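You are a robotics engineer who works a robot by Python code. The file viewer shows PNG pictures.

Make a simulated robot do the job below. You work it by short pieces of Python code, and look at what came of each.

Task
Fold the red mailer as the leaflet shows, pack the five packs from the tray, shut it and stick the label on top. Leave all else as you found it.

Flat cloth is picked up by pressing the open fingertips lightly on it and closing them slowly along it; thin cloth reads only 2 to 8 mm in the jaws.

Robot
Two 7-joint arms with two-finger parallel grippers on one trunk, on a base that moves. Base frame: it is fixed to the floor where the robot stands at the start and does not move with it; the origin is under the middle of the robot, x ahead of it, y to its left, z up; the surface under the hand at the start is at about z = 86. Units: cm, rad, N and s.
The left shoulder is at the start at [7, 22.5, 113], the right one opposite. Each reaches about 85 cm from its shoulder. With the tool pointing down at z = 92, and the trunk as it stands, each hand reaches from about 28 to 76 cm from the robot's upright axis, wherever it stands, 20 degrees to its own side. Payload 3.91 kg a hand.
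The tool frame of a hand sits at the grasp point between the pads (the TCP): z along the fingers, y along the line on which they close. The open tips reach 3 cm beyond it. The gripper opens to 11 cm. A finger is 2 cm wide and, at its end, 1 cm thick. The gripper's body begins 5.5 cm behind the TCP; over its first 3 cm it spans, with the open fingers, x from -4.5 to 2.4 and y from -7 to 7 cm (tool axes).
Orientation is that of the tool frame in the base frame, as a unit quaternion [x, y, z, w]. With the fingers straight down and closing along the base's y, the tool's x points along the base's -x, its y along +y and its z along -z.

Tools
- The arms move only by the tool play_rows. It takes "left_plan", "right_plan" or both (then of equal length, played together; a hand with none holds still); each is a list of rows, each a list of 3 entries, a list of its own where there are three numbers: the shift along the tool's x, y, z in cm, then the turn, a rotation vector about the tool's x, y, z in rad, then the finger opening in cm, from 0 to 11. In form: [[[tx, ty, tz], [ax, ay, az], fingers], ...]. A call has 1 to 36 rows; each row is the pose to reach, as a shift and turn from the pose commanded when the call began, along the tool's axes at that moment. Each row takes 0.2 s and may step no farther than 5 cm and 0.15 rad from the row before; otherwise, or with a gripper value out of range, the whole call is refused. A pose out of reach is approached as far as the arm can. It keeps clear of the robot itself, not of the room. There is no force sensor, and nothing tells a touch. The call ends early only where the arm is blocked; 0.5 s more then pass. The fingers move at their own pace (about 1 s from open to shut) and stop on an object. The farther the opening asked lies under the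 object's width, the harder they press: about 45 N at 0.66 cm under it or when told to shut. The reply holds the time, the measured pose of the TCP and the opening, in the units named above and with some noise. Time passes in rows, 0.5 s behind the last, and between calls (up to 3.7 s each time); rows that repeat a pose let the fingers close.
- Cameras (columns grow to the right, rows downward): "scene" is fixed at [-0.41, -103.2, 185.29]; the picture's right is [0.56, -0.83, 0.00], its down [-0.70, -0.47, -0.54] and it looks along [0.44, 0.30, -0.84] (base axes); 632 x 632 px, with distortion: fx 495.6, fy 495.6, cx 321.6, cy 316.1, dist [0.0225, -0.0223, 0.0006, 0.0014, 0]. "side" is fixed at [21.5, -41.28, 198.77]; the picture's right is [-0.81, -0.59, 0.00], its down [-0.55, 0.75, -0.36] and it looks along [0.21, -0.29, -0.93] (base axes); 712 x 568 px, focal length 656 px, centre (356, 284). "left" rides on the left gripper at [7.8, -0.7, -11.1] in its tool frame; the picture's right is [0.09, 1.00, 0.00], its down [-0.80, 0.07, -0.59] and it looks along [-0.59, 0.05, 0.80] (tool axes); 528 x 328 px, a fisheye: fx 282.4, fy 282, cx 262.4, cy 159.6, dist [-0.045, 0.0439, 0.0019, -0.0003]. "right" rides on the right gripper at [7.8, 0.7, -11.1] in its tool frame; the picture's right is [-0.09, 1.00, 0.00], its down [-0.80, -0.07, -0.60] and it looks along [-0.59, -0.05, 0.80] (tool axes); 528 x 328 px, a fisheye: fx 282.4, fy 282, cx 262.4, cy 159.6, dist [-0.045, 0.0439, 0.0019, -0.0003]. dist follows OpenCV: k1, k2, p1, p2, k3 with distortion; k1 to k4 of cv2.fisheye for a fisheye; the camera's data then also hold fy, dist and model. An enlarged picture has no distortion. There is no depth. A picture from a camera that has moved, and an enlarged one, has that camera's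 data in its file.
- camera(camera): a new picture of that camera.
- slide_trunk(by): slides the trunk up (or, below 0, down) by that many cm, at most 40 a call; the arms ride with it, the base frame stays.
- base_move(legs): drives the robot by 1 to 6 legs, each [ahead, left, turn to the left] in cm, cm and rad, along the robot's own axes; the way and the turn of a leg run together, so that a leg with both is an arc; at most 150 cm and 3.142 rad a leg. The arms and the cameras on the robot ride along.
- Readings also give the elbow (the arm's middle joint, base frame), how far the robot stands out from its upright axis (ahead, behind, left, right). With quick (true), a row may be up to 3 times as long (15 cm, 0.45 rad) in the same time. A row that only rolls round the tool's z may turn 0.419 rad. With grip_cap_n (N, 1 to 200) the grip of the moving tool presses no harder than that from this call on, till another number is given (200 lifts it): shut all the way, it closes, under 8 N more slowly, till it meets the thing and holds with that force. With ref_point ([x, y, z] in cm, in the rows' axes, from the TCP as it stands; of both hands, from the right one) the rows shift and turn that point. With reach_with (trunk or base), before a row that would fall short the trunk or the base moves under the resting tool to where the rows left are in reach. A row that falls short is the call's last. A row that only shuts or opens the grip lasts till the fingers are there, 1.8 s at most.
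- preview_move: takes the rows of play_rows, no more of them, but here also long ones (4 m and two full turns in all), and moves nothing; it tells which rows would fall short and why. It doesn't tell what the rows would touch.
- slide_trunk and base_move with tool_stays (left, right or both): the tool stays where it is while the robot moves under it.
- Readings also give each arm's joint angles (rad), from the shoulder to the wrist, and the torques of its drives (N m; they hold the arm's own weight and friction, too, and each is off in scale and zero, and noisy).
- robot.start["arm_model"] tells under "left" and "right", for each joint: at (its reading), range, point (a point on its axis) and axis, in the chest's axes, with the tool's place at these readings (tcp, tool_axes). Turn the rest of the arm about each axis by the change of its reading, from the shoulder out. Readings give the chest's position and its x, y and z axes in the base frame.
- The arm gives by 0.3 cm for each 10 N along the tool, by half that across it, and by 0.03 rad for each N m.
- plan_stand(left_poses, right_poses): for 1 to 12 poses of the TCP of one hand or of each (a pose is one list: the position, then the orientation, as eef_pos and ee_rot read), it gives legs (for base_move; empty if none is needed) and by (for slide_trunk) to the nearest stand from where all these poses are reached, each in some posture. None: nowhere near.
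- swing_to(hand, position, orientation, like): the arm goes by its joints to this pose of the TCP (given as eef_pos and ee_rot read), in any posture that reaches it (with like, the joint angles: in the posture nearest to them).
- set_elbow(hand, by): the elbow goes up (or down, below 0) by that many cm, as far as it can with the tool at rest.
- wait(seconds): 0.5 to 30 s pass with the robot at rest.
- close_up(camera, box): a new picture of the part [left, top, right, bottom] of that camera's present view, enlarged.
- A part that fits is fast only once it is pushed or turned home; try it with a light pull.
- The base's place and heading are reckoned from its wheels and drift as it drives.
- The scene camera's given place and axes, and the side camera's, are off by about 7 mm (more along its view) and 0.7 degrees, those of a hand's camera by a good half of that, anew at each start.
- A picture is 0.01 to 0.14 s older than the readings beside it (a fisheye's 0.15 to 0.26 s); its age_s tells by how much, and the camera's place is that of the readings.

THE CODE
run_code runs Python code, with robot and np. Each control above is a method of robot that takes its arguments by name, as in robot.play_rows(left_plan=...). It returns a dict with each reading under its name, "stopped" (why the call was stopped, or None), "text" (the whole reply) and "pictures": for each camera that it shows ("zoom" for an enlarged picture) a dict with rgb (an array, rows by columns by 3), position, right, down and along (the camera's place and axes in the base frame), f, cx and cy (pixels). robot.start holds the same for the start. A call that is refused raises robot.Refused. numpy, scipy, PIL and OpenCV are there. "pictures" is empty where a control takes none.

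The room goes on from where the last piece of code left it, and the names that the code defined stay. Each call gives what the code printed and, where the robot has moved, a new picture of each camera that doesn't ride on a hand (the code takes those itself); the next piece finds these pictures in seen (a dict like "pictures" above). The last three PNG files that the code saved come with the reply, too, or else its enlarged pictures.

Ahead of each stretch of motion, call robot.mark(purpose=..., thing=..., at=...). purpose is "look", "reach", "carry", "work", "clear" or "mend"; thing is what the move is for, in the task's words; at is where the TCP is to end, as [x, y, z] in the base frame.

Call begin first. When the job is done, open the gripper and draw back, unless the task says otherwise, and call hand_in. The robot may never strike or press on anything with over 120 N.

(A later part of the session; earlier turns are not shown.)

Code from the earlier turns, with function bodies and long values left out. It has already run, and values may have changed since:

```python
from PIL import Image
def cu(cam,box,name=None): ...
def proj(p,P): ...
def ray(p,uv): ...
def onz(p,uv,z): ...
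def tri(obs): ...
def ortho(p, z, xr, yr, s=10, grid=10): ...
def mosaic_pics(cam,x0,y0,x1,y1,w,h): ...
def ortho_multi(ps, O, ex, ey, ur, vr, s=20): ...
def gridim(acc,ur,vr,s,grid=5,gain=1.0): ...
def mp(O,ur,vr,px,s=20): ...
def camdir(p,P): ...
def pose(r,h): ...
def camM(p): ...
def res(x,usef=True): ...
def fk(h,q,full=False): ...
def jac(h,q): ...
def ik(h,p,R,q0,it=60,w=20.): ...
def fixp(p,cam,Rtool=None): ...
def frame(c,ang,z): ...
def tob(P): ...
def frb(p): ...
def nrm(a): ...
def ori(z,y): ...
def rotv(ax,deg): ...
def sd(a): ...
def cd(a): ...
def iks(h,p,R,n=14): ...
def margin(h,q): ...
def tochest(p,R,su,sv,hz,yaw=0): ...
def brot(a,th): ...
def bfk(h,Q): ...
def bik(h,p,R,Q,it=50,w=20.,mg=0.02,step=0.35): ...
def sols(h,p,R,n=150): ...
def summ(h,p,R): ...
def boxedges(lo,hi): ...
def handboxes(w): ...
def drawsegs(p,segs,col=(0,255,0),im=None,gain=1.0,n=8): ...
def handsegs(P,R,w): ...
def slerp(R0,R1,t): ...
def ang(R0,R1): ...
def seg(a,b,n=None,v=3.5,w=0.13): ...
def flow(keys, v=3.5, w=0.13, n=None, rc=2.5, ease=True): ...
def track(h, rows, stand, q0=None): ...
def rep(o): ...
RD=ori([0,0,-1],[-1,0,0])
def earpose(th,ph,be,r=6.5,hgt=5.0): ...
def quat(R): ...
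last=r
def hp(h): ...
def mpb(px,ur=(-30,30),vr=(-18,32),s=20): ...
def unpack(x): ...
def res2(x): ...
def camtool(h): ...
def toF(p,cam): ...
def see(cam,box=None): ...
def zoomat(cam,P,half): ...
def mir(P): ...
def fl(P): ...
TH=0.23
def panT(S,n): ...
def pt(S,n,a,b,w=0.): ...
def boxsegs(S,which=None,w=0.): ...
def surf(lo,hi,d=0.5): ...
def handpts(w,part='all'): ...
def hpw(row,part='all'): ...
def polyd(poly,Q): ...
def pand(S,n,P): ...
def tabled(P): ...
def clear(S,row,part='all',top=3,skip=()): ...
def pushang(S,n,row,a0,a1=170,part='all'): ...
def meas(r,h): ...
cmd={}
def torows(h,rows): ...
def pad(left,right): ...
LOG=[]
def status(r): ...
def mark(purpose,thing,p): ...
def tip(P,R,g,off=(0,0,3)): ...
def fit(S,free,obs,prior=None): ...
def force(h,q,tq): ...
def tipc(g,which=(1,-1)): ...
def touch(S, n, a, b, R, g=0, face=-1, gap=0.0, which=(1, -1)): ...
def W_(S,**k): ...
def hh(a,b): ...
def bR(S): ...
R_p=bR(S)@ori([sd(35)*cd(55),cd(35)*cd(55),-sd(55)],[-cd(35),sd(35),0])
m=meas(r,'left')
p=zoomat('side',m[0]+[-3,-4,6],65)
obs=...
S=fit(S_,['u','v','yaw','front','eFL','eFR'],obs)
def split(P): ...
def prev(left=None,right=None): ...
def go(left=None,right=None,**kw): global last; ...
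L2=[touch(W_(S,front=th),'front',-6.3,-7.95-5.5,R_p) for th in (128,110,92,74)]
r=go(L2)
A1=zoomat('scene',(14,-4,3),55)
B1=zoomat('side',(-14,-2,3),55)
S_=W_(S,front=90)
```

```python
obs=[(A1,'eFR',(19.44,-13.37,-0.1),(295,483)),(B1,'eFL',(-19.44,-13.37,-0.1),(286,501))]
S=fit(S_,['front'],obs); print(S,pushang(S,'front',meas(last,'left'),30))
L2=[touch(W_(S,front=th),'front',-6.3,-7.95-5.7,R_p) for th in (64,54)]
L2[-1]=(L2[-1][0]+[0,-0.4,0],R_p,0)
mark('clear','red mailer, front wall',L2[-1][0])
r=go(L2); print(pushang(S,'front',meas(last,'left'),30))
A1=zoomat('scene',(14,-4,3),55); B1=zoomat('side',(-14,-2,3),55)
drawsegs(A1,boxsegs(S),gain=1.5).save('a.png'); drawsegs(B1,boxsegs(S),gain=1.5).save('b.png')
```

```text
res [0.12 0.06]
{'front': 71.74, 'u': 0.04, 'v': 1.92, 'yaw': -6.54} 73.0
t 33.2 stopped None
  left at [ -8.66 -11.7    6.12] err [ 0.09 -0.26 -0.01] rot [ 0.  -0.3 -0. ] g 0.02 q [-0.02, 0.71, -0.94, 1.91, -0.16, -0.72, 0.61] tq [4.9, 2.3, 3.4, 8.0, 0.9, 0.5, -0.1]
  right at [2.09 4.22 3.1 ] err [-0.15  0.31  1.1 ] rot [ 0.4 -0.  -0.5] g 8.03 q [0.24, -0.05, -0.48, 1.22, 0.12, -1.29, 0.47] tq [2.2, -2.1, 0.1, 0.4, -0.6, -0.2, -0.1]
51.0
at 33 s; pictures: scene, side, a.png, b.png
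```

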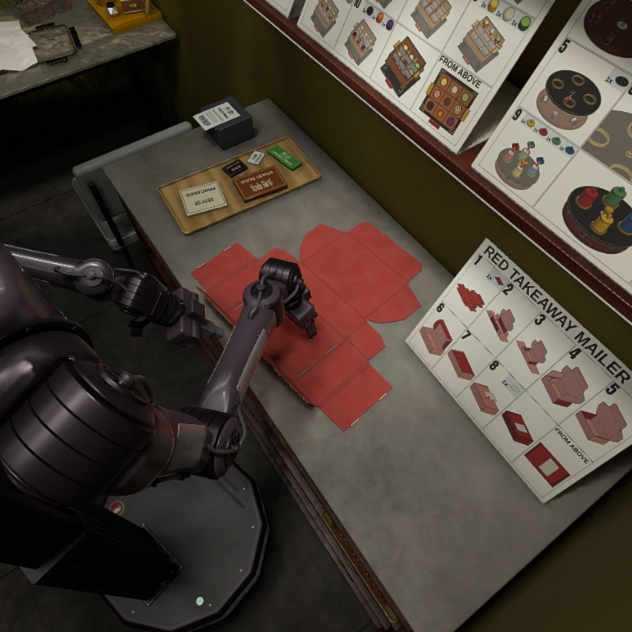

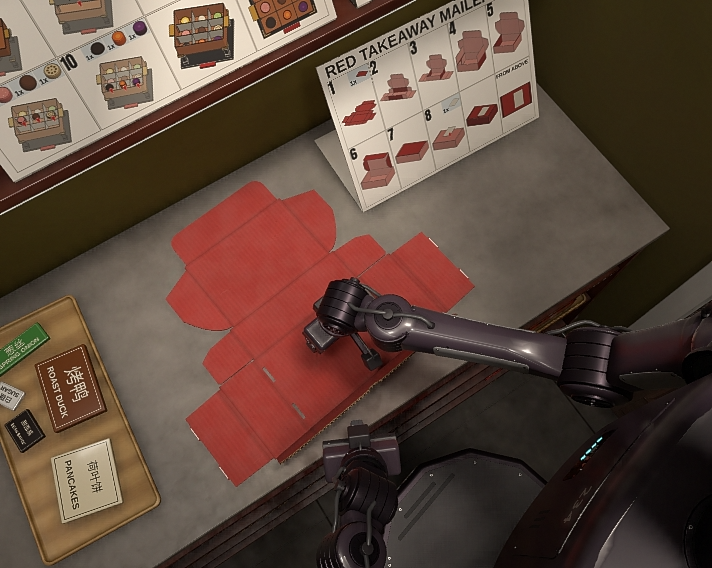

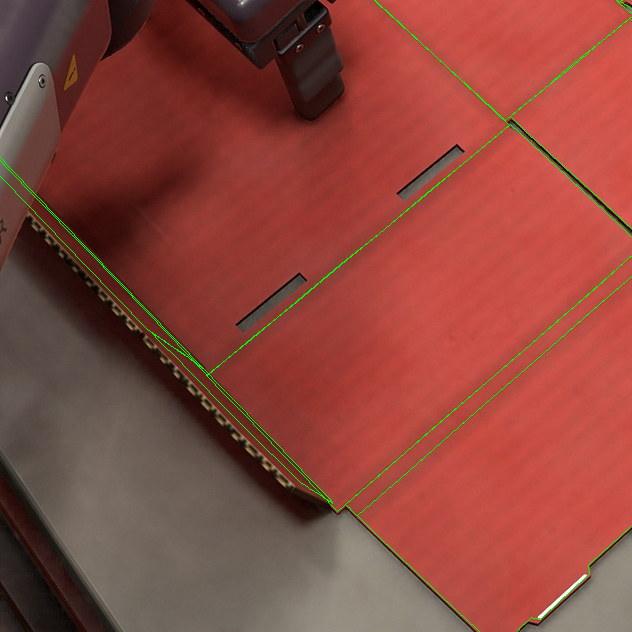

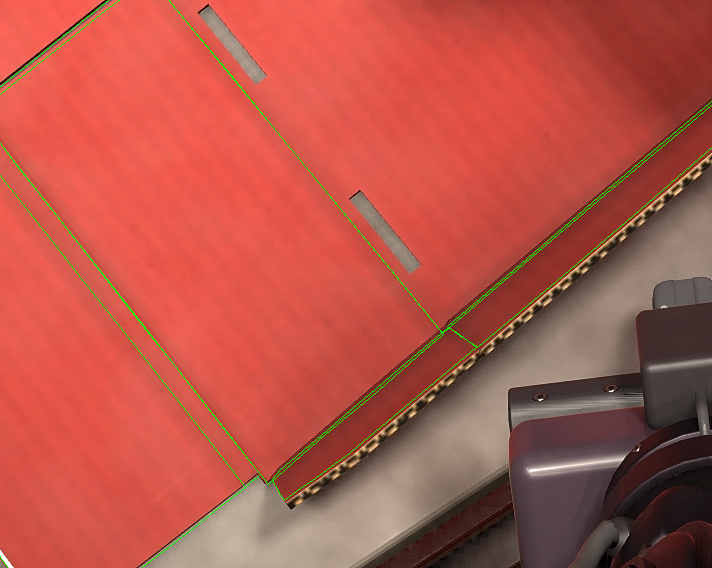

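```python
S['front']=70
L2=[touch(W_(S,front=th),'front',-6.5,-7.95-5.7,R_p) for th in (68,85,102,118,132,144,154,162)]
print([hh(r_,meas(last,'right')) for r_ in L2],clear(W_(S,front=172),touch(W_(S,front=172),'front',-6.5,-7.95-5.7,R_p),'body'))
mark('work','red mailer, front wall',L2[-1][0])
r=go(L2)
print('push',force('left',r['left_joint angles'],np.array(r['left_joint torques'])-[6,0.5,2.4,7.8,0.6,0.3,0]))
A1=zoomat('scene',(14,-2,3),55); B1=zoomat('side',(-14,0,3),55); S_=W_(S,front=160)
drawsegs(A1,boxsegs(S_),gain=1.5).save('a.png'); drawsegs(B1,boxsegs(S_),gain=1.5).save('b.png')
```

```text
[6.0, 5.2, 4.4, 3.0, 2.2, 2.1, 2.1, 2.1] [('eFL', 6.33), ('front', 6.68), ('table', 6.76)]
t 35.3 stopped None
  left at [-7.9  -1.97  5.57] err [-0.06 -0.62  0.87] rot [-0.3 -0.4 -0.2] g 0.02 q [0.2, 0.53, -0.85, 1.63, -0.42, -0.67, 0.69] tq [12.3, 1.0, 6.6, 2.5, 2.9, 0.0, -0.0]
  right at [2.09 4.17 3.1 ] err [-0.14  0.26  1.1 ] rot [ 0.9 -0.1 -0.3] g 8.03 q [0.24, -0.05, -0.48, 1.21, 0.12, -1.28, 0.47] tq [1.2, -2.4, -0.5, 0.6, -0.8, -1.0, -0.1]
push (array([  6.5,  23.8, -17.9]), array([-0.7, -0.1,  0.3,  0.2,  1. ,  0.1,  0. ]))
at 36 s; pictures: scene, side, a.png, b.png
```

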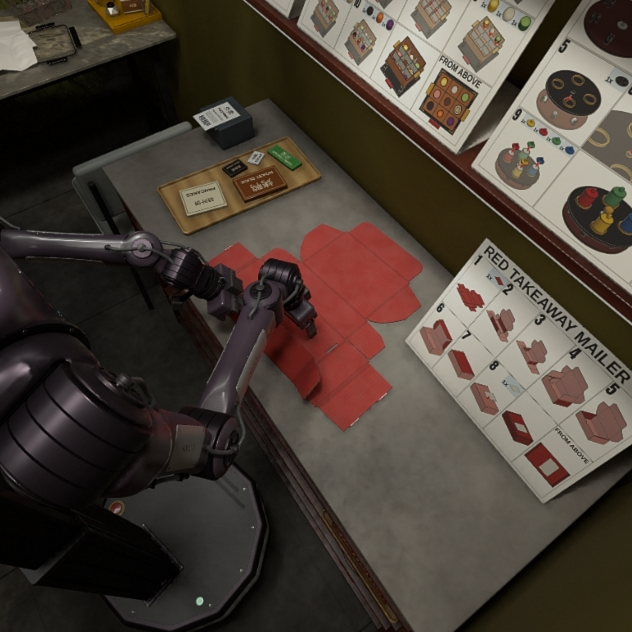

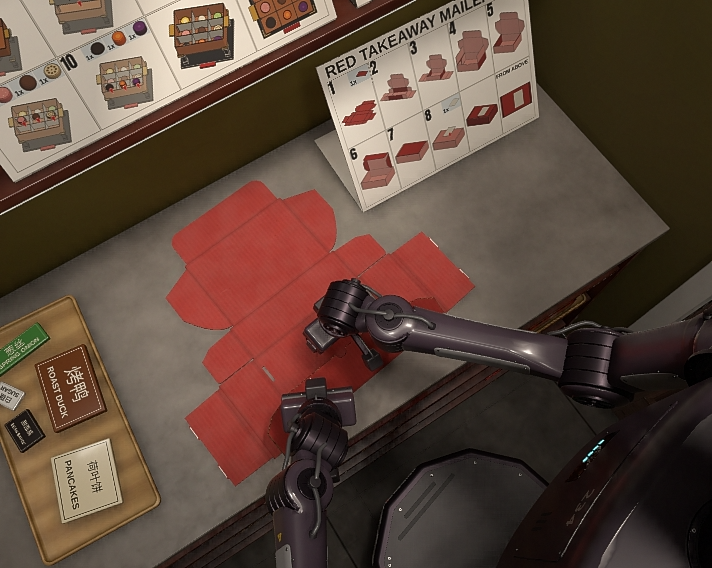

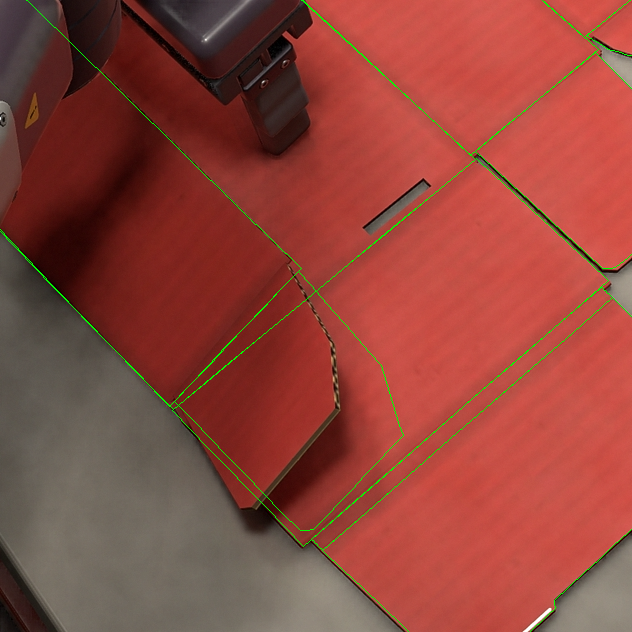

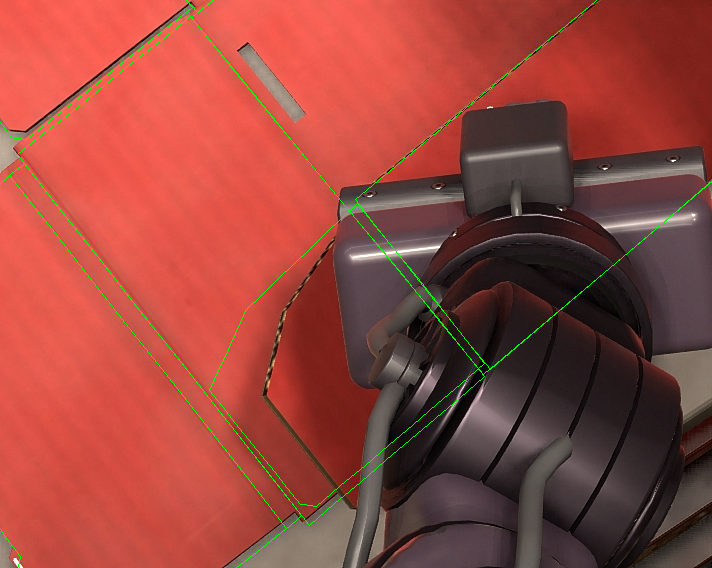

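```python
obs=[(A1,'base',(11.65,4.17),(397,206)),(A1,'front',(12.03,-15.15,-0.1),(290,263)),(A1,'eFR',(19.44,-13.37,-0.1),(338,408)),(A1,'eFR',(16.98,-14.63,-0.1),(333,347)),(A1,'eFR',(19.44,-8.6,-0.1),(255,506)),
(B1,'base',(-11.65,4.17),(271,82)),(B1,'eFL',(-19.44,-13.37,-0.1),(265,395)),(B1,'eFL',(-16.98,-14.63,-0.1),(285,312))]
S_=fit(S_,['u','v','yaw','front','eFL','eFR'],obs); print(S_)
L2=[touch(W_(S,front=th),'front',-6.5,-7.95-5.6,R_p) for th in (140,120,100,82,66)]
mark('clear','red mailer, front wall',L2[-1][0])
r=go(L2)
A1=zoomat('scene',(14,-4,3),55); B1=zoomat('side',(-14,-2,3),55); S=W_(S_,front=77,eFL=0,eFR=0)
drawsegs(A1,boxsegs(S),gain=1.5).save('a.png'); drawsegs(B1,boxsegs(S),gain=1.5).save('b.png')
```

```text
res [0.03 0.04 0.04 0.1  0.11 0.01 0.02 0.02]
{'front': 150.43, 'u': 0.07, 'v': 2.04, 'yaw': -7.05, 'eFL': -35.3, 'eFR': -30.22}
t 37.5 stopped None
  left at [ -8.96 -10.21   6.88] err [-0.11 -0.09 -0.  ] rot [-0.2 -0.1  0. ] g 0.02 q [0.02, 0.71, -0.92, 1.9, -0.23, -0.72, 0.66] tq [6.3, 1.5, 3.8, 7.6, 0.8, 0.5, -0.1]
  right at [2.1  4.21 3.1 ] err [-0.13  0.3   1.1 ] rot [ 0.4 -0.  -0.4] g 8.03 q [0.24, -0.05, -0.48, 1.22, 0.12, -1.3, 0.47] tq [2.4, -1.9, 0.2, 0.4, -0.4, -0.2, -0.1]
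at 38 s; pictures: scene, side, a.png, b.png
```

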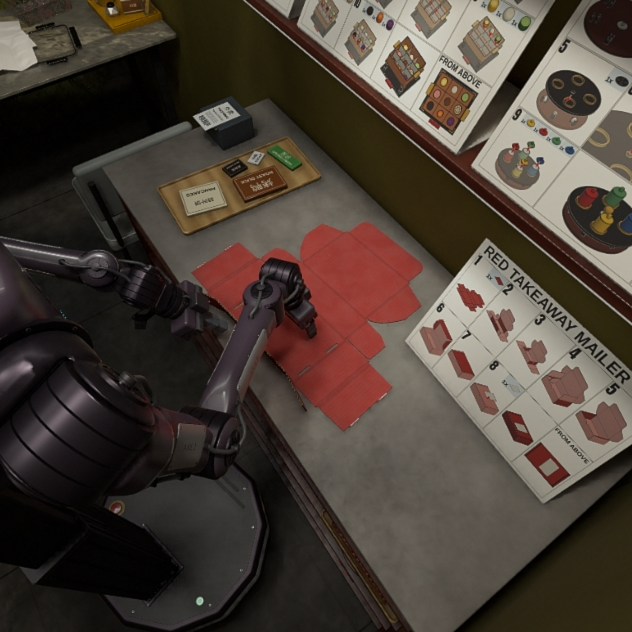

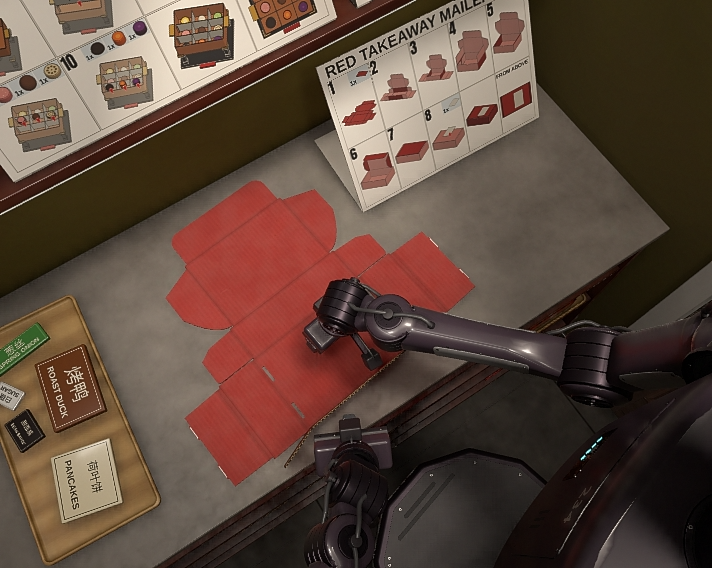

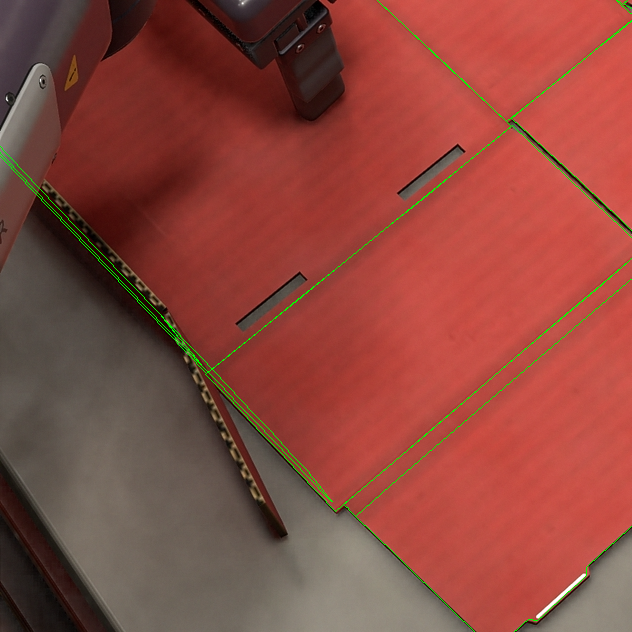

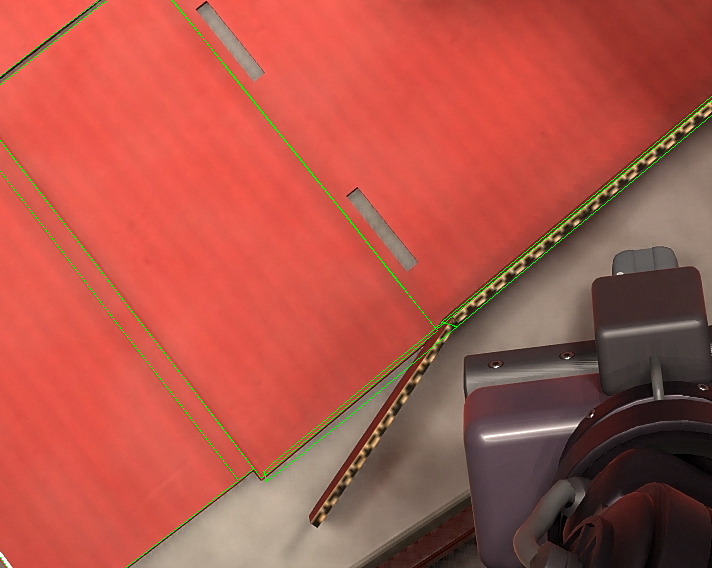

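```python
obs=[(A1,'base',(11.65,4.17),(432,171)),(A1,'base',(11.65,-4.17),(271,302)),(A1,'front',(12.03,-15.15,-0.1),(167,313)),(A1,'eFR',(19.44,-13.37,-0.1),(258,499)),(A1,'eFR',(19.44,-8.6,-0.1),(284,533)),
(B1,'base',(-11.65,4.17),(230,41)),(B1,'base',(-11.65,-4.17),(381,229)),(B1,'front',(-12.03,-15.15,-0.1),(449,324)),(B1,'eFL',(-19.44,-13.37,-0.1),(316,525))]
S=fit(S,['u','v','yaw','front','eFL','eFR'],obs); print(S)
p=see('left'); Image.fromarray(np.array(drawsegs(p,boxsegs(S),gain=1.3))).resize((1056,656),Image.LANCZOS).save('c.png')
```

```text
res [0.06 0.07 0.15 0.18 0.09 0.05 0.03 0.12 0.08]
{'front': 79.55, 'u': 0.04, 'v': 2.07, 'yaw': -7.08, 'eFL': -17.18, 'eFR': -16.21}
at 38 s; pictures: c.png
```

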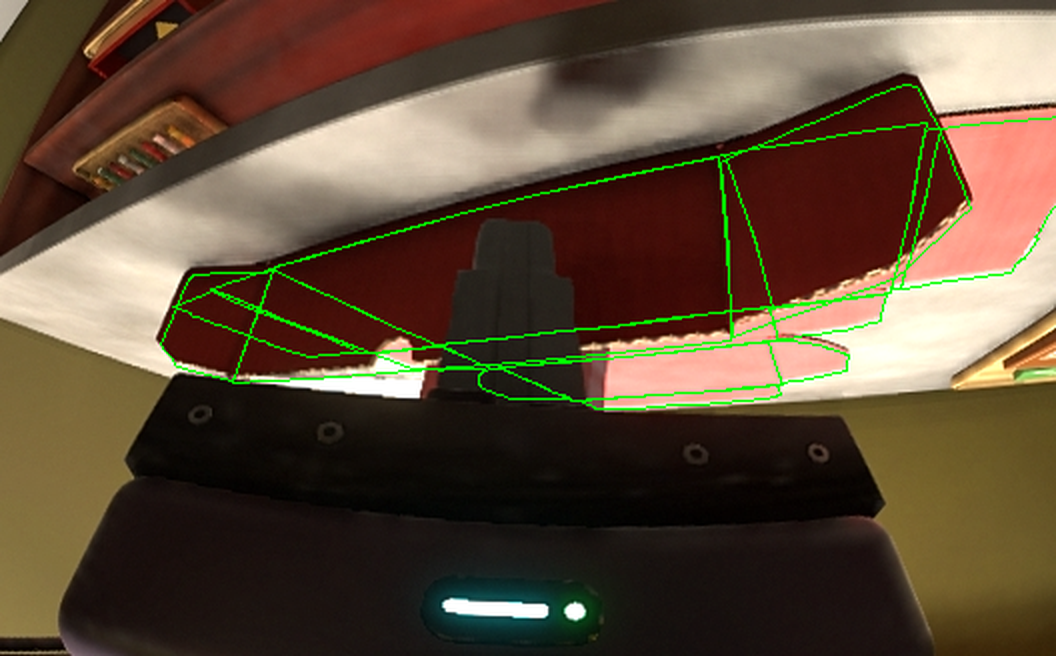

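```python
def lean(S,side,pitch,yaw=0):
    # fingers down, the hand's top leaning toward the robot by pitch and to the left (side>0) or right (side<0)
    return bR(S)@rotv([1,0,0],pitch)@rotv([0,1,0],-side)@rotv([0,0,1],yaw)@RD
R_e=lean(S,22,10); print(np.round(R_e,2))
hold=meas(last,'right')
EA=(-17,5,28,50,72,94,114,132,147,160)
E=[touch(W_(S,eFL=a),'eFL',-(12.04+5.8),-(7.95+2.2),R_e) for a in EA]
for a,row in zip(EA,E): print(a,np.round(row[0],1),clear(W_(S,eFL=a),row),clear(W_(S,eFL=a),row,'body',2),hh(row,hold))
L1=flow([cmd['left'],(cmd['left'][0]+[-5,-1.5,-0.5],slerp(R_p,R_e,0.5),0),(E[0][0]+[0.3,-1.2,0],R_e,0)],rc=2)
print([clear(S,r_,top=1) for r_ in L1])
prev(L1+E)
```

```text
[[-0.12 -0.91  0.39]
 [-0.98  0.18  0.11]
 [-0.17 -0.37 -0.91]]
-17 [-19.6  -7.3   4.3] [('eFL', 0.0), ('table', 1.22), ('wL', 2.58)] [('eFL', 4.49), ('front', 5.8)] 12.4
5 [-20.   -5.    4.7] [('eFL', 0.0), ('table', 1.63), ('wL', 1.71)] [('eFL', 4.7), ('front', 6.08)] 11.5
28 [-19.7  -2.9   5.1] [('eFL', 0.0), ('wL', 1.79), ('sL', 2.01)] [('eFL', 4.86), ('front', 6.05)] 10.4
50 [-18.5  -1.    5.4] [('eFL', 0.0), ('wL', 2.16), ('table', 2.39)] [('eFL', 4.93), ('front', 5.8)] 8.8
72 [-16.4   0.3   5.7] [('eFL', 0.0), ('wL', 2.45), ('table', 2.68)] [('eFL', 4.85), ('front', 5.69)] 6.7
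94 [-14.    0.7   5.9] [('eFL', 0.0), ('wL', 2.58), ('table', 2.81)] [('eFL', 4.53), ('front', 5.37)] 4.5
114 [-12.2   0.5   5.9] [('eFL', 0.0), ('base', 2.58), ('wL', 2.63)] [('eFL', 4.25), ('front', 4.83)] 2.8
132 [-10.7  -0.3   5.8] [('eFL', 0.0), ('base', 2.47), ('table', 2.7)] [('eFL', 3.81), ('front', 3.99)] 1.6
147 [-9.5 -1.3  5.6] [('eFL', 0.0), ('base', 2.31), ('table', 2.54)] [('front', 3.03), ('eFL', 3.11)] 1.8
160 [-8.8 -2.5  5.4] [('eFL', 0.0), ('front', 1.97), ('base', 2.11)] [('front', 2.17), ('eFL', 2.28)] 1.9
[[('front', 2.12)], [('front', 2.89)], [('eFL', 3.64)], [('eFL', 3.24)], [('eFL', 2.2)], [('eFL', 1.24)], [('eFL', 0.57)]]
17 rows: every row is in reach
at 38 s; pictures: scene, side
```

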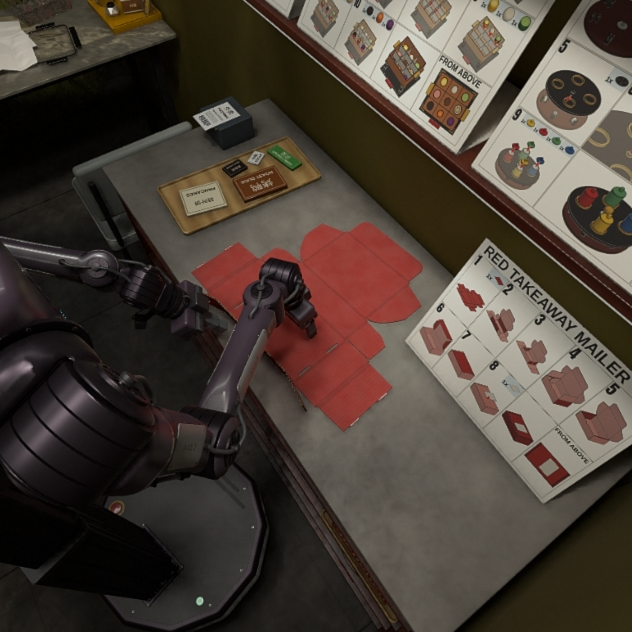

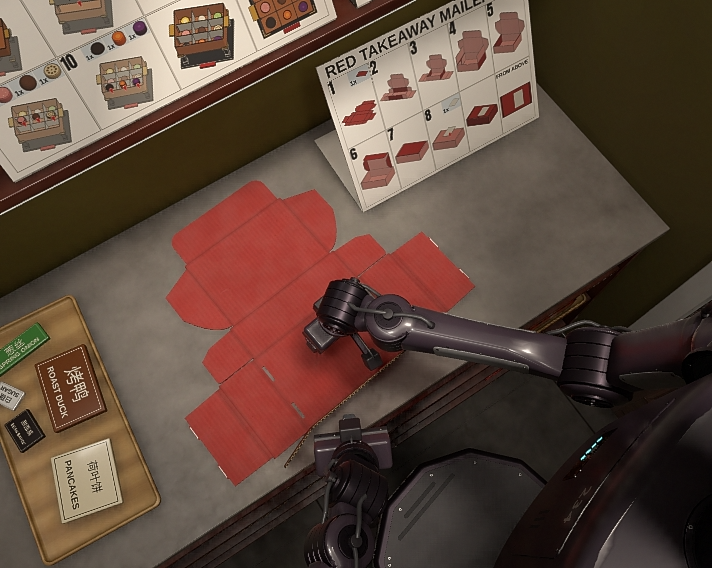

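```python
E=[touch(W_(S,eFL=a),'eFL',-(12.04+5.8),-(7.95+(2.2 if a<20 else 1.7)),R_e) for a in EA[1:]+(166,)]
mark('work','red mailer, front-left ear',E[-1][0])
r=go(L1[:-1]+E)
A1=see('right'); B1=zoomat('side',(-10,-2,3),50); S_=W_(S,eFL=160)
drawsegs(A1,boxsegs(S_),gain=1.3).resize((1056,656),Image.LANCZOS).save('a.png'); drawsegs(B1,boxsegs(S_),gain=1.5).save('b.png')
p=see('left'); drawsegs(p,boxsegs(S_),gain=1.3).resize((1056,656),Image.LANCZOS).save('c.png')
```

```text
t 41.0 stopped None
  left at [-8.42 -3.05  4.72] err [ 0.08 -0.01 -0.07] rot [ 0.  -0.2 -0.4] g 0.02 q [0.31, 0.4, -0.67, 1.44, -1.04, -0.68, 1.51] tq [11.9, 0.3, 4.1, 7.0, 0.4, 0.4, -0.0]
  right at [2.1  4.21 3.1 ] err [-0.13  0.3   1.1 ] rot [ 0.4 -0.  -0.4] g 8.03 q [0.23, -0.05, -0.48, 1.22, 0.12, -1.3, 0.47] tq [2.8, -2.0, 0.0, -0.2, -0.5, -0.1, -0.1]
at 41 s; pictures: scene, side, a.png, b.png, c.png
```

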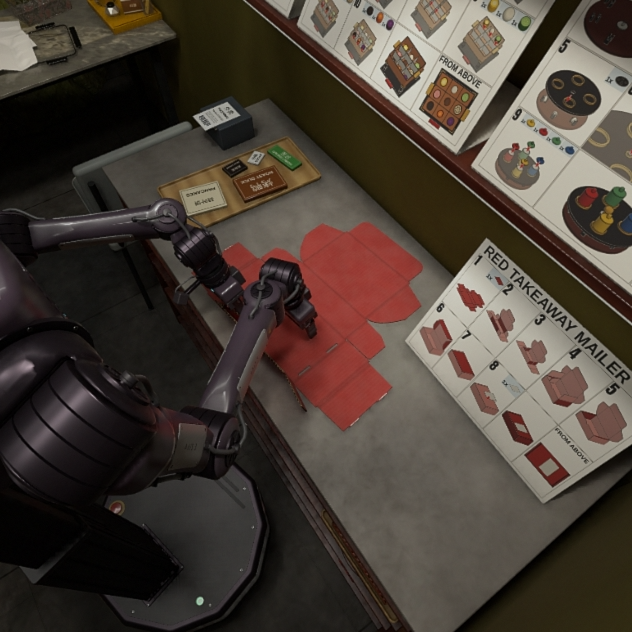

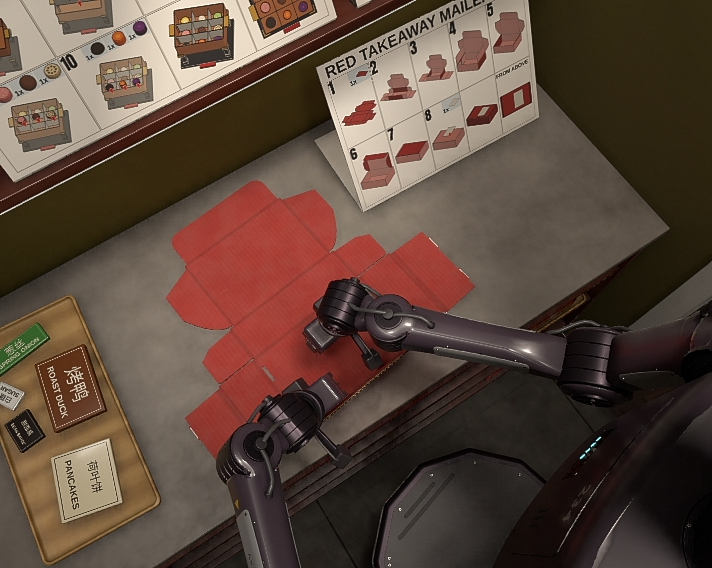

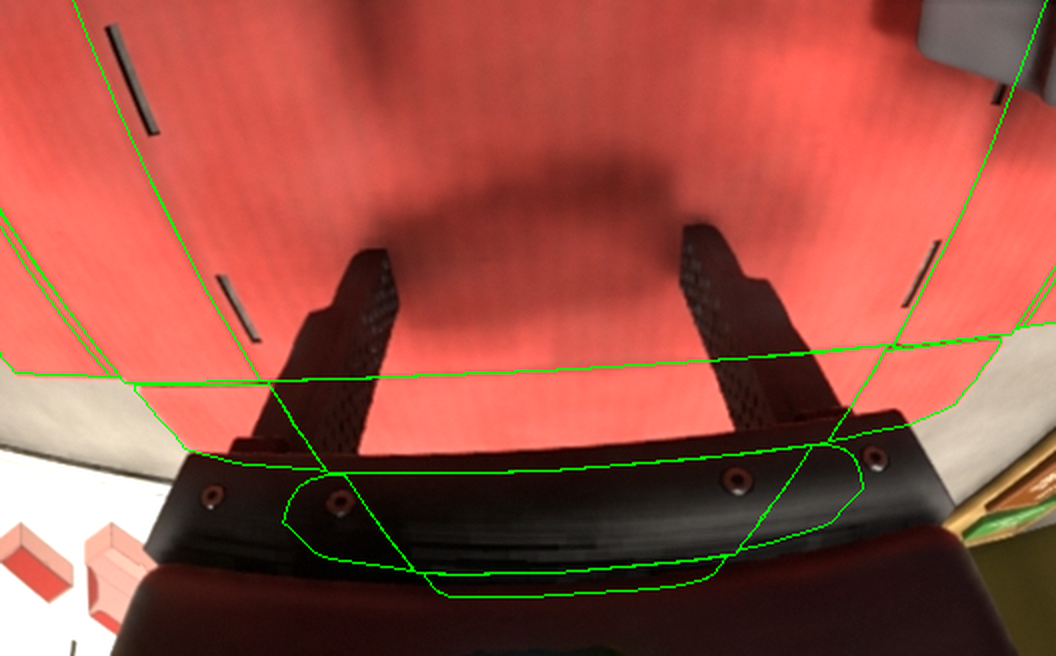

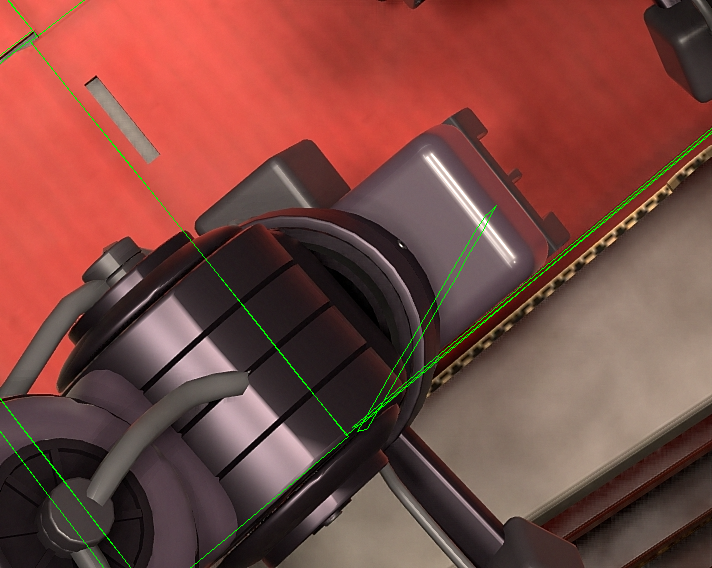

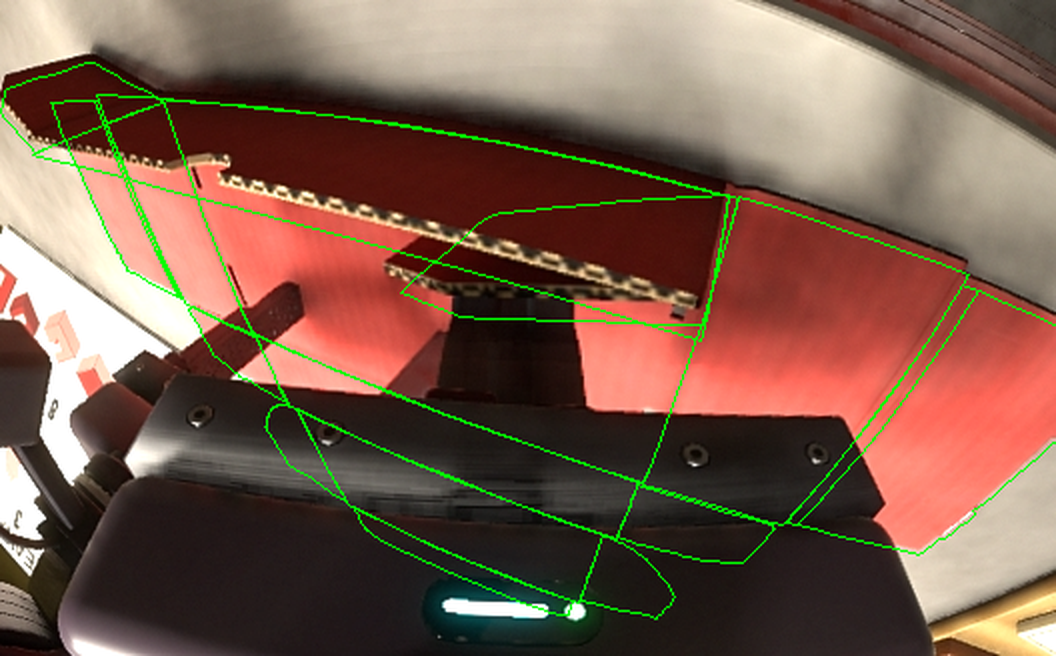

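```python
Lp=p
S_=fit(S_,['front','eFL'],[(Lp,'front',(-12.03,-15.15,-0.1),(698/2,303/2)),(Lp,'eFL',(-19.44,-13.37,-0.1),(386/2,267/2)),(B1,'front',(0,-14.12,-0.1),(675,183))]); print(S_)
E=[touch(W_(S,eFL=a),'eFL',-(12.04+5.8),-(7.95+1.7),R_e) for a in (145,120,95)]
E+=flow([E[-1],(E[-1][0]+[-3,2.0,1.5],slerp(R_e,lean(S,0,10),0.4),0),(E[-1][0]+[-4,5,3],lean(S,5,10),0)],n=3,rc=1)
mark('reach','red mailer, back-left ear',E[-1][0])
r=go(E)
A1=see('left'); B1=zoomat('side',(-10,-2,3),50); S_=W_(S,eFL=85)
drawsegs(A1,boxsegs(S_),gain=1.3).resize((1056,656),Image.LANCZOS).save('a.png'); drawsegs(B1,boxsegs(S_),gain=1.5).save('b.png')
C1=zoomat('scene',(14,-4,3),55); drawsegs(C1,boxsegs(S_),gain=1.5).save('c.png')
```

```text
res [0.24 0.16 0.65]
{'front': 75.64, 'u': 0.04, 'v': 2.07, 'yaw': -7.08, 'eFL': 164.26, 'eFR': -16.21}
t 42.8 stopped None
  left at [-17.86   5.87   8.24] err [ 0.06  0.06 -0.13] rot [ 0.  -0.2 -0.4] g 0.02 q [0.57, 0.41, -0.66, 1.25, -1.21, -0.86, 1.57] tq [15.3, 1.6, 5.2, 6.6, 0.5, -0.0, -0.0]
  right at [2.1  4.21 3.1 ] err [-0.13  0.3   1.1 ] rot [ 0.4 -0.  -0.3] g 8.03 q [0.23, -0.05, -0.48, 1.22, 0.12, -1.3, 0.47] tq [2.6, -1.7, -0.1, 0.0, -0.5, 0.0, -0.1]
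at 43 s; pictures: scene, side, a.png, b.png, c.png
```

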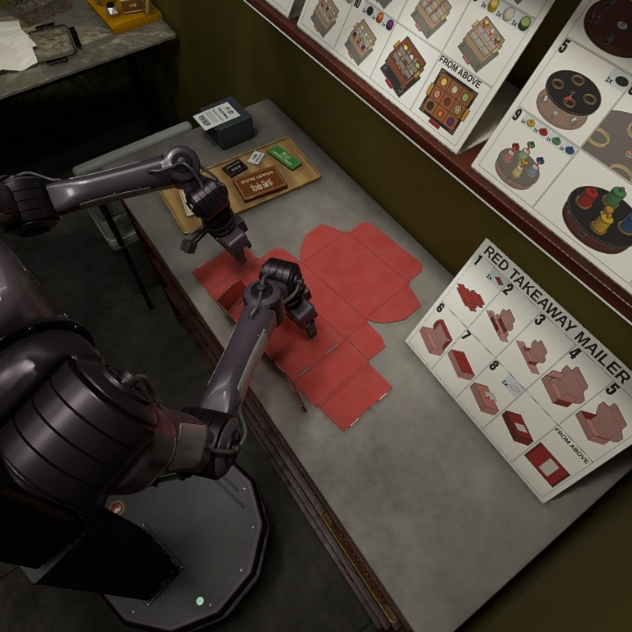

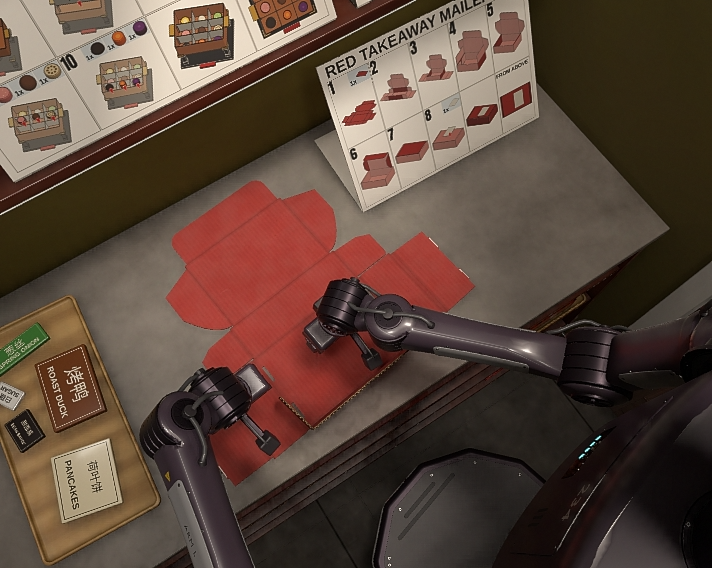

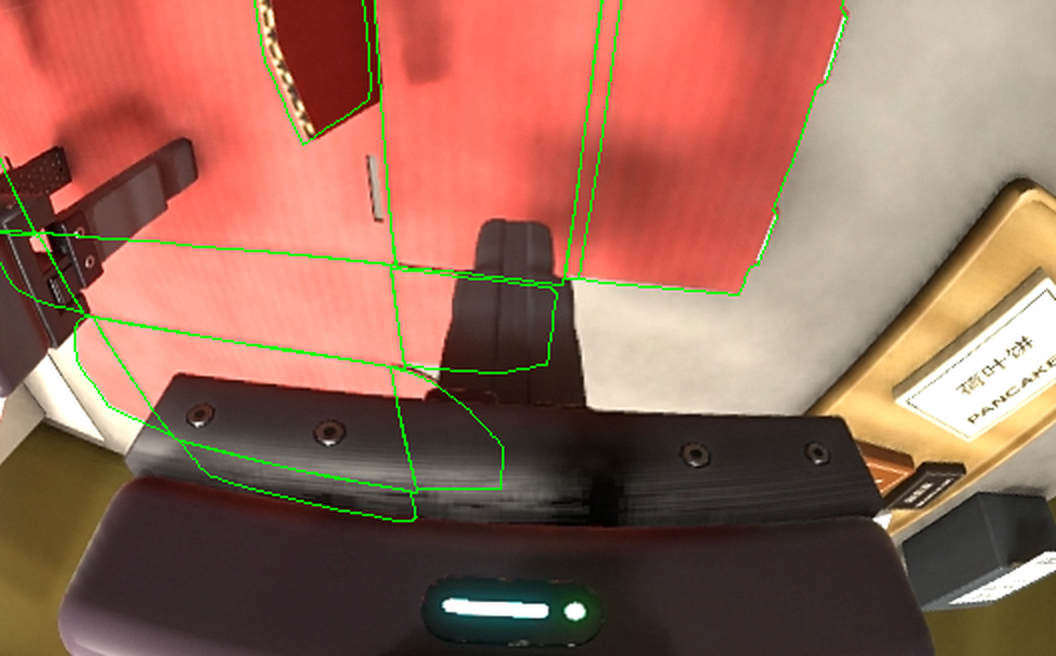

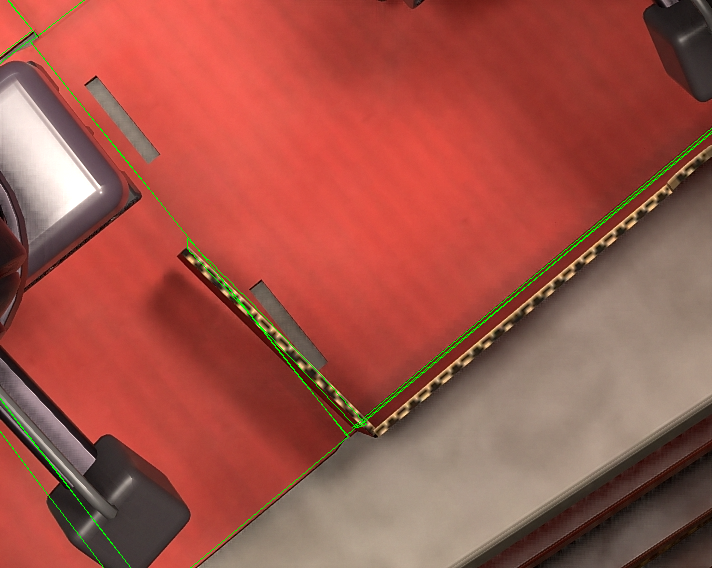

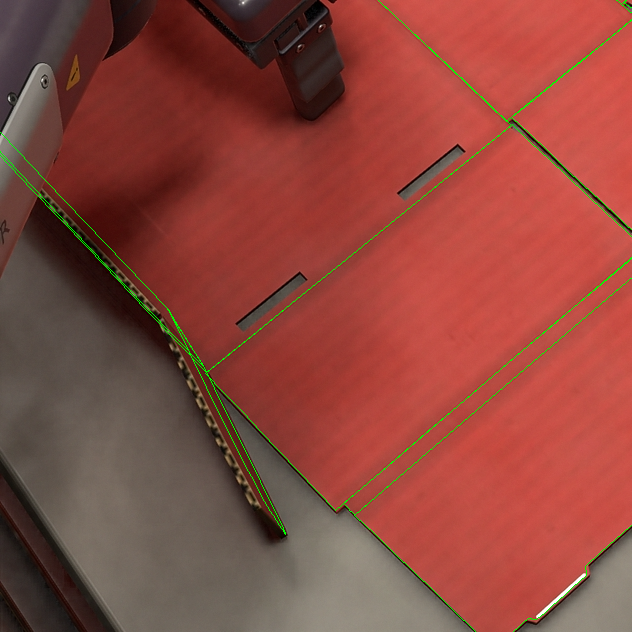

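```python
S=fit(S_,['front','eFL'],[(B1,'front',(-12.03,-15.15,-0.1),(376,434)),(B1,'eFL',(-19.44,-13.37,-0.1),(186,252)),(A1,'eFL',(-19.44,-13.37,-0.1),(309/2,135/2)),(C1,'front',(12.03,-15.15,-0.1),(160,319))]); print(S)
def show(p,name,gain=1.5,S=None,hands=(),gamma=1.0,extra=None):
    q=dict(p); q['rgb']=np.clip(255*(p['rgb']/255.*gain)**gamma,0,255).astype(np.uint8); im=Image.fromarray(q['rgb'])
    if S is not None: im=drawsegs(q,boxsegs(S),im=im)
    for h in hands: im=drawsegs(q,handsegs(*meas(last,h)),col=(0,255,255),im=im)
    if extra: im=drawsegs(q,extra,col=(255,255,0),im=im)
    if im.height<400: im=im.resize((1056,656),Image.LANCZOS)
    im.save(name)
show(see('left',[30,50,110,130]),'a.png',1.5,gamma=0.7)
show(see('left',[225,95,295,165]),'b.png',1.5,gamma=0.7)
show(zoomat('scene',meas(last,'left')[0]+[0,0,-1],18),'c.png',2,gamma=0.7)
```

```text
res [0.11 0.03 0.09 0.14]
{'front': 76.61, 'u': 0.04, 'v': 2.07, 'yaw': -7.08, 'eFL': 83.34, 'eFR': -16.21}
at 43 s; pictures: a.png, b.png, c.png
```

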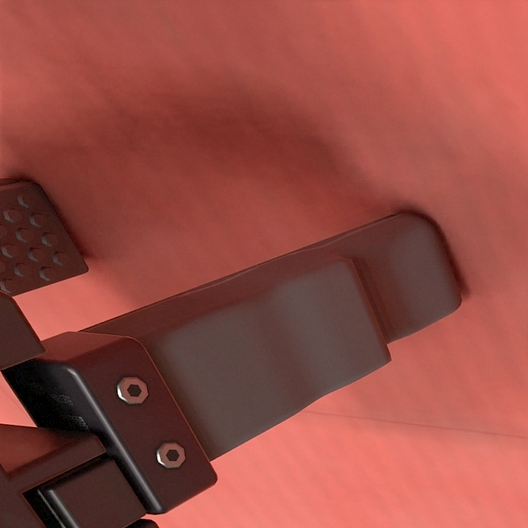

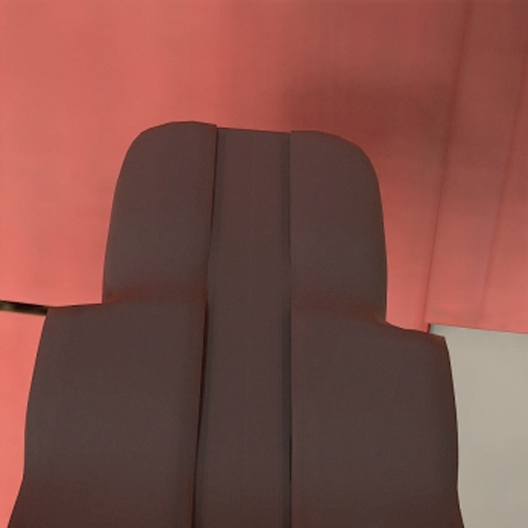

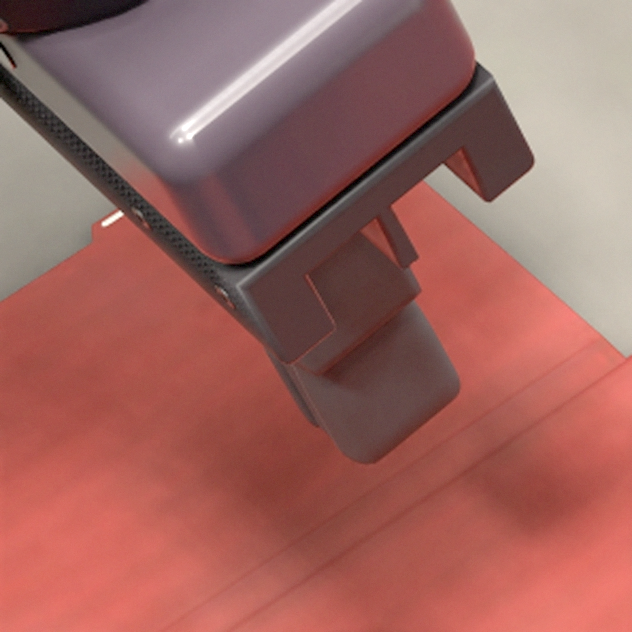

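```python
def padrow(P,R,g,f):
    # P: place of the lowest point of finger f's pad edge (f=+1 the tool's +y finger), mid-width
    low=-abs(R[2,0]); return (np.asarray(P,float)-R@np.array([0,f*g/2,3.])-[0,0,low],R,g)
def edge_lift(S,sgn,uh,L,v,g=9.5,pitch=5,pre=0.27,phis=(4,10,18,28),lam=(2.5,3,7,13)):
    # sgn=-1: left edge, +1: right edge; uh hinge, L length to the edge
    f=-sgn; B=lambda a,w: pt(S,'base',sgn*a,v,w); R0=lean(S,-sgn*2.3,pitch)
    app=[padrow(B(uh+L+0.9,1.2),R0,g,f),padrow(B(uh+L+0.6,-TH+0.1),R0,g,f),padrow(B(uh+L+0.45,-TH-0.14),R0,g,f)]
    push=[padrow(B(uh+L+0.05,-TH-0.14),R0,g,f),padrow(B(uh+L-pre,-TH-0.10),R0,g,f)]
    up=[padrow(B(uh+(L-pre-0.03)*cd(p_),-TH+(L-pre)*sd(p_)),lean(S,-sgn*l_,pitch),g,f) for p_,l_ in zip(phis,lam)]
    return app,push,up
app,push,up=edge_lift(S,-1,12.04,7.4,11.2)
over=[touch(W_(S,eBL=a),'eBL',-(12.04+r_),11.2,lean(S,l_,8),g_,which=(1,)) for a,r_,l_,g_ in [(42,6.6,20,9.5),(58,6.1,25,9),(76,5.8,29,8),(96,5.8,32,7),(116,5.8,34,6),(134,5.8,35,5.5),(150,5.8,35,5),(161,5.8,35,5),(169,5.8,35,5)]]
hold=meas(last,'right')
for row,a in zip(app+push+up+over,[0]*5+[4,10,18,28,42,58,76,96,116,134,150,161,169]):
    print(a,np.round(row[0],1),pushang(S,'eBL',row,0,175,'f+'),clear(W_(S,eBL=a),row,'f-',1),clear(W_(S,eBL=a),row,'body',1),clear(W_(S,eBL=a),row,'f+',2),hh(row,hold))
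L1=flow([cmd['left'],(app[0][0]+[0,-1,1.5],app[0][1],9.5),app[0]],n=6); L1=[(p,R,9.5) for p,R,g in L1]
prev(L1+app[1:]+push+up+over)
```

```text
0 [-14.2  14.8   4.5] None [('back', 1.58)] [('eFL', 7.04)] [('table', 1.39), ('eBL', 1.5)] 5.9
0 [-13.9  14.8   3.1] None [('back', 0.25)] [('eFL', 5.72)] [('table', 0.06), ('eBL', 0.6)] 5.6
0 [-13.8  14.8   2.9] None [('back', 0.01)] [('eFL', 5.47)] [('table', -0.18), ('eBL', 0.45)] 5.5
0 [-13.4  14.7   2.9] 1.0 [('back', 0.01)] [('eFL', 5.42)] [('table', -0.18), ('eBL', 0.05)] 5.3
0 [-13.   14.7   2.9] 15.0 [('back', 0.05)] [('eFL', 5.43)] [('table', -0.14), ('eBL', 0.0)] 5.1
4 [-13.   14.7   3.5] 17.0 [('back', 0.68)] [('eFL', 6.02)] [('eBL', 0.0), ('table', 0.45)] 5.1
10 [-12.9  14.7   4.3] 20.0 [('back', 1.5)] [('eFL', 6.78)] [('eBL', 0.0), ('table', 1.19)] 5.2
18 [-13.   14.7   5.6] 24.0 [('back', 3.13)] [('eBL', 8.03)] [('eBL', 0.0), ('table', 2.08)] 5.6
28 [-12.9  14.6   7.2] 32.0 [('back', 5.25)] [('eBL', 7.98)] [('eBL', 0.0), ('table', 3.12)] 6.2
42 [-12.1  14.2   8.4] 46.0 [('back', 7.08)] [('eBL', 7.12)] [('eBL', 0.0), ('table', 3.75)] 6.1
58 [-11.2  14.1   9.5] 59.0 [('eBL', 8.54)] [('eBL', 6.8)] [('eBL', 0.0), ('table', 4.59)] 6.1
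76 [-10.2  14.   10.1] 76.0 [('eBL', 7.27)] [('eBL', 6.77)] [('eBL', 0.0), ('table', 5.21)] 6.1
96 [-8.8 13.8 10.3] 96.0 [('eBL', 5.89)] [('eBL', 7.18)] [('eBL', 0.0), ('back', 5.31)] 5.6
116 [-7.3 13.6  9.7] 116.0 [('eBL', 4.71)] [('eBL', 7.67)] [('eBL', 0.0), ('back', 4.85)] 4.8
134 [-5.9 13.5  8.5] 134.0 [('eBL', 4.2)] [('eFL', 7.42)] [('eBL', 0.0), ('back', 3.84)] 4.0
150 [-5.1 13.4  7.2] 150.0 [('eBL', 3.78)] [('eFL', 5.92)] [('eBL', 0.0), ('back', 2.6)] 3.3
161 [-4.6 13.3  6.3] 161.0 [('eBL', 3.92)] [('eFL', 5.0)] [('eBL', 0.0), ('back', 1.7)] 3.0
169 [-4.3 13.3  5.6] 170.0 [('eBL', 4.1)] [('eFL', 4.3)] [('eBL', 0.0), ('back', 0.99)] 2.8
23 rows: every row is in reach
at 43 s; pictures: scene, side
```

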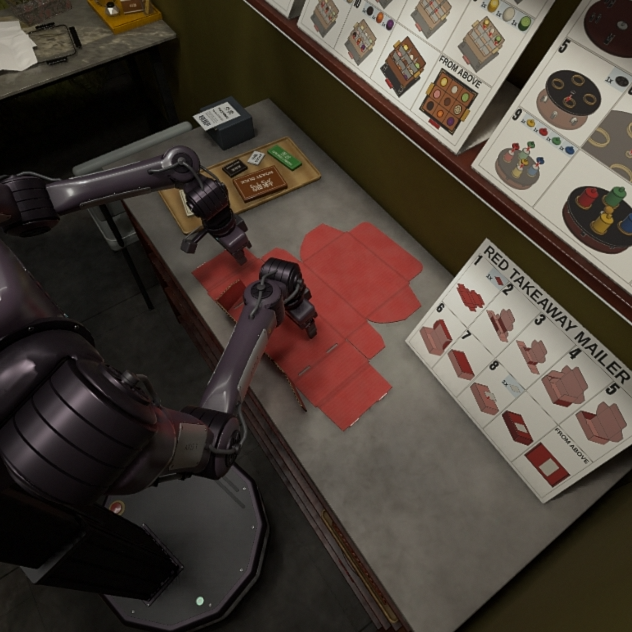

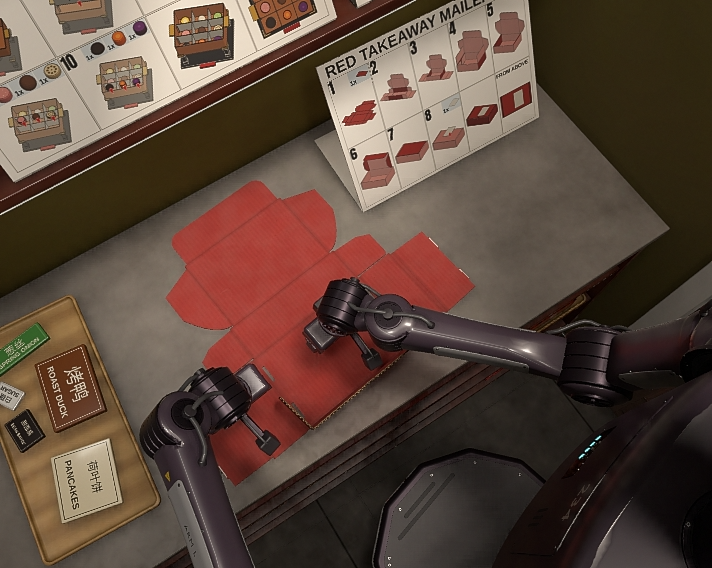

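```python
def edge_lift(S,sgn,uh,L,v,g=9.5,pitch=5,pre=0.27,phis=(4,10,18,28),lam=(3.2,3.5,7,13),dz=0.14):
    f=-sgn; B=lambda a,w: pt(S,'base',sgn*a,v,w); R0=lean(S,-sgn*3.0,pitch)
    app=[padrow(B(uh+L+0.9,1.2),R0,g,f),padrow(B(uh+L+0.6,-TH+0.15),R0,g,f),padrow(B(uh+L+0.5,-TH-dz),R0,g,f)]
    push=[padrow(B(uh+L+0.05,-TH-dz),R0,g,f),padrow(B(uh+L-pre,-TH-dz+0.04),R0,g,f)]
    up=[padrow(B(uh+(L-pre-0.03)*cd(p_),-TH+(L-pre)*sd(p_)),lean(S,-sgn*l_,pitch),g,f) for p_,l_ in zip(phis,lam)]
    return app,push,up
app,push,up=edge_lift(S,-1,12.04,7.4,11.2)
L1=flow([cmd['left'],(app[0][0]+[0,-1,1.5],app[0][1],9.5),app[0]],n=6); L1=[(p,R,9.5) for p,R,g in L1]
mark('reach','red mailer, back-left ear',app[-1][0])
r=go(L1+app[1:])
m=meas(r,'left'); print('lowest finger points',hpw(m,'f+')[:,2].min(),hpw(m,'f-')[:,2].min())
show(see('left'),'a.png',1.2,S); P_=m[0]+m[1]@[0,4.75,3]
show(zoomat('left',P_,30),'b.png',1.2,S,hands=['left'])
```

```text
t 44.7 stopped None
  left at [-13.75  14.9    2.96] err [0.1  0.11 0.02] rot [-0.2  0.4 -0.1] g 9.47 q [0.96, -0.06, -0.58, 0.17, -0.69, -0.82, 0.86] tq [17.1, -1.6, 0.9, 5.6, -0.1, 0.4, -0.1]
  right at [2.1  4.21 3.1 ] err [-0.13  0.3   1.1 ] rot [ 0.4  0.1 -0.3] g 8.03 q [0.23, -0.05, -0.48, 1.22, 0.12, -1.3, 0.47] tq [2.1, -1.8, 0.4, 0.3, -0.4, -0.2, -0.1]
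lowest finger points -0.3678388088995552 0.11285466280817902
at 45 s; pictures: scene, side, a.png, b.png
```

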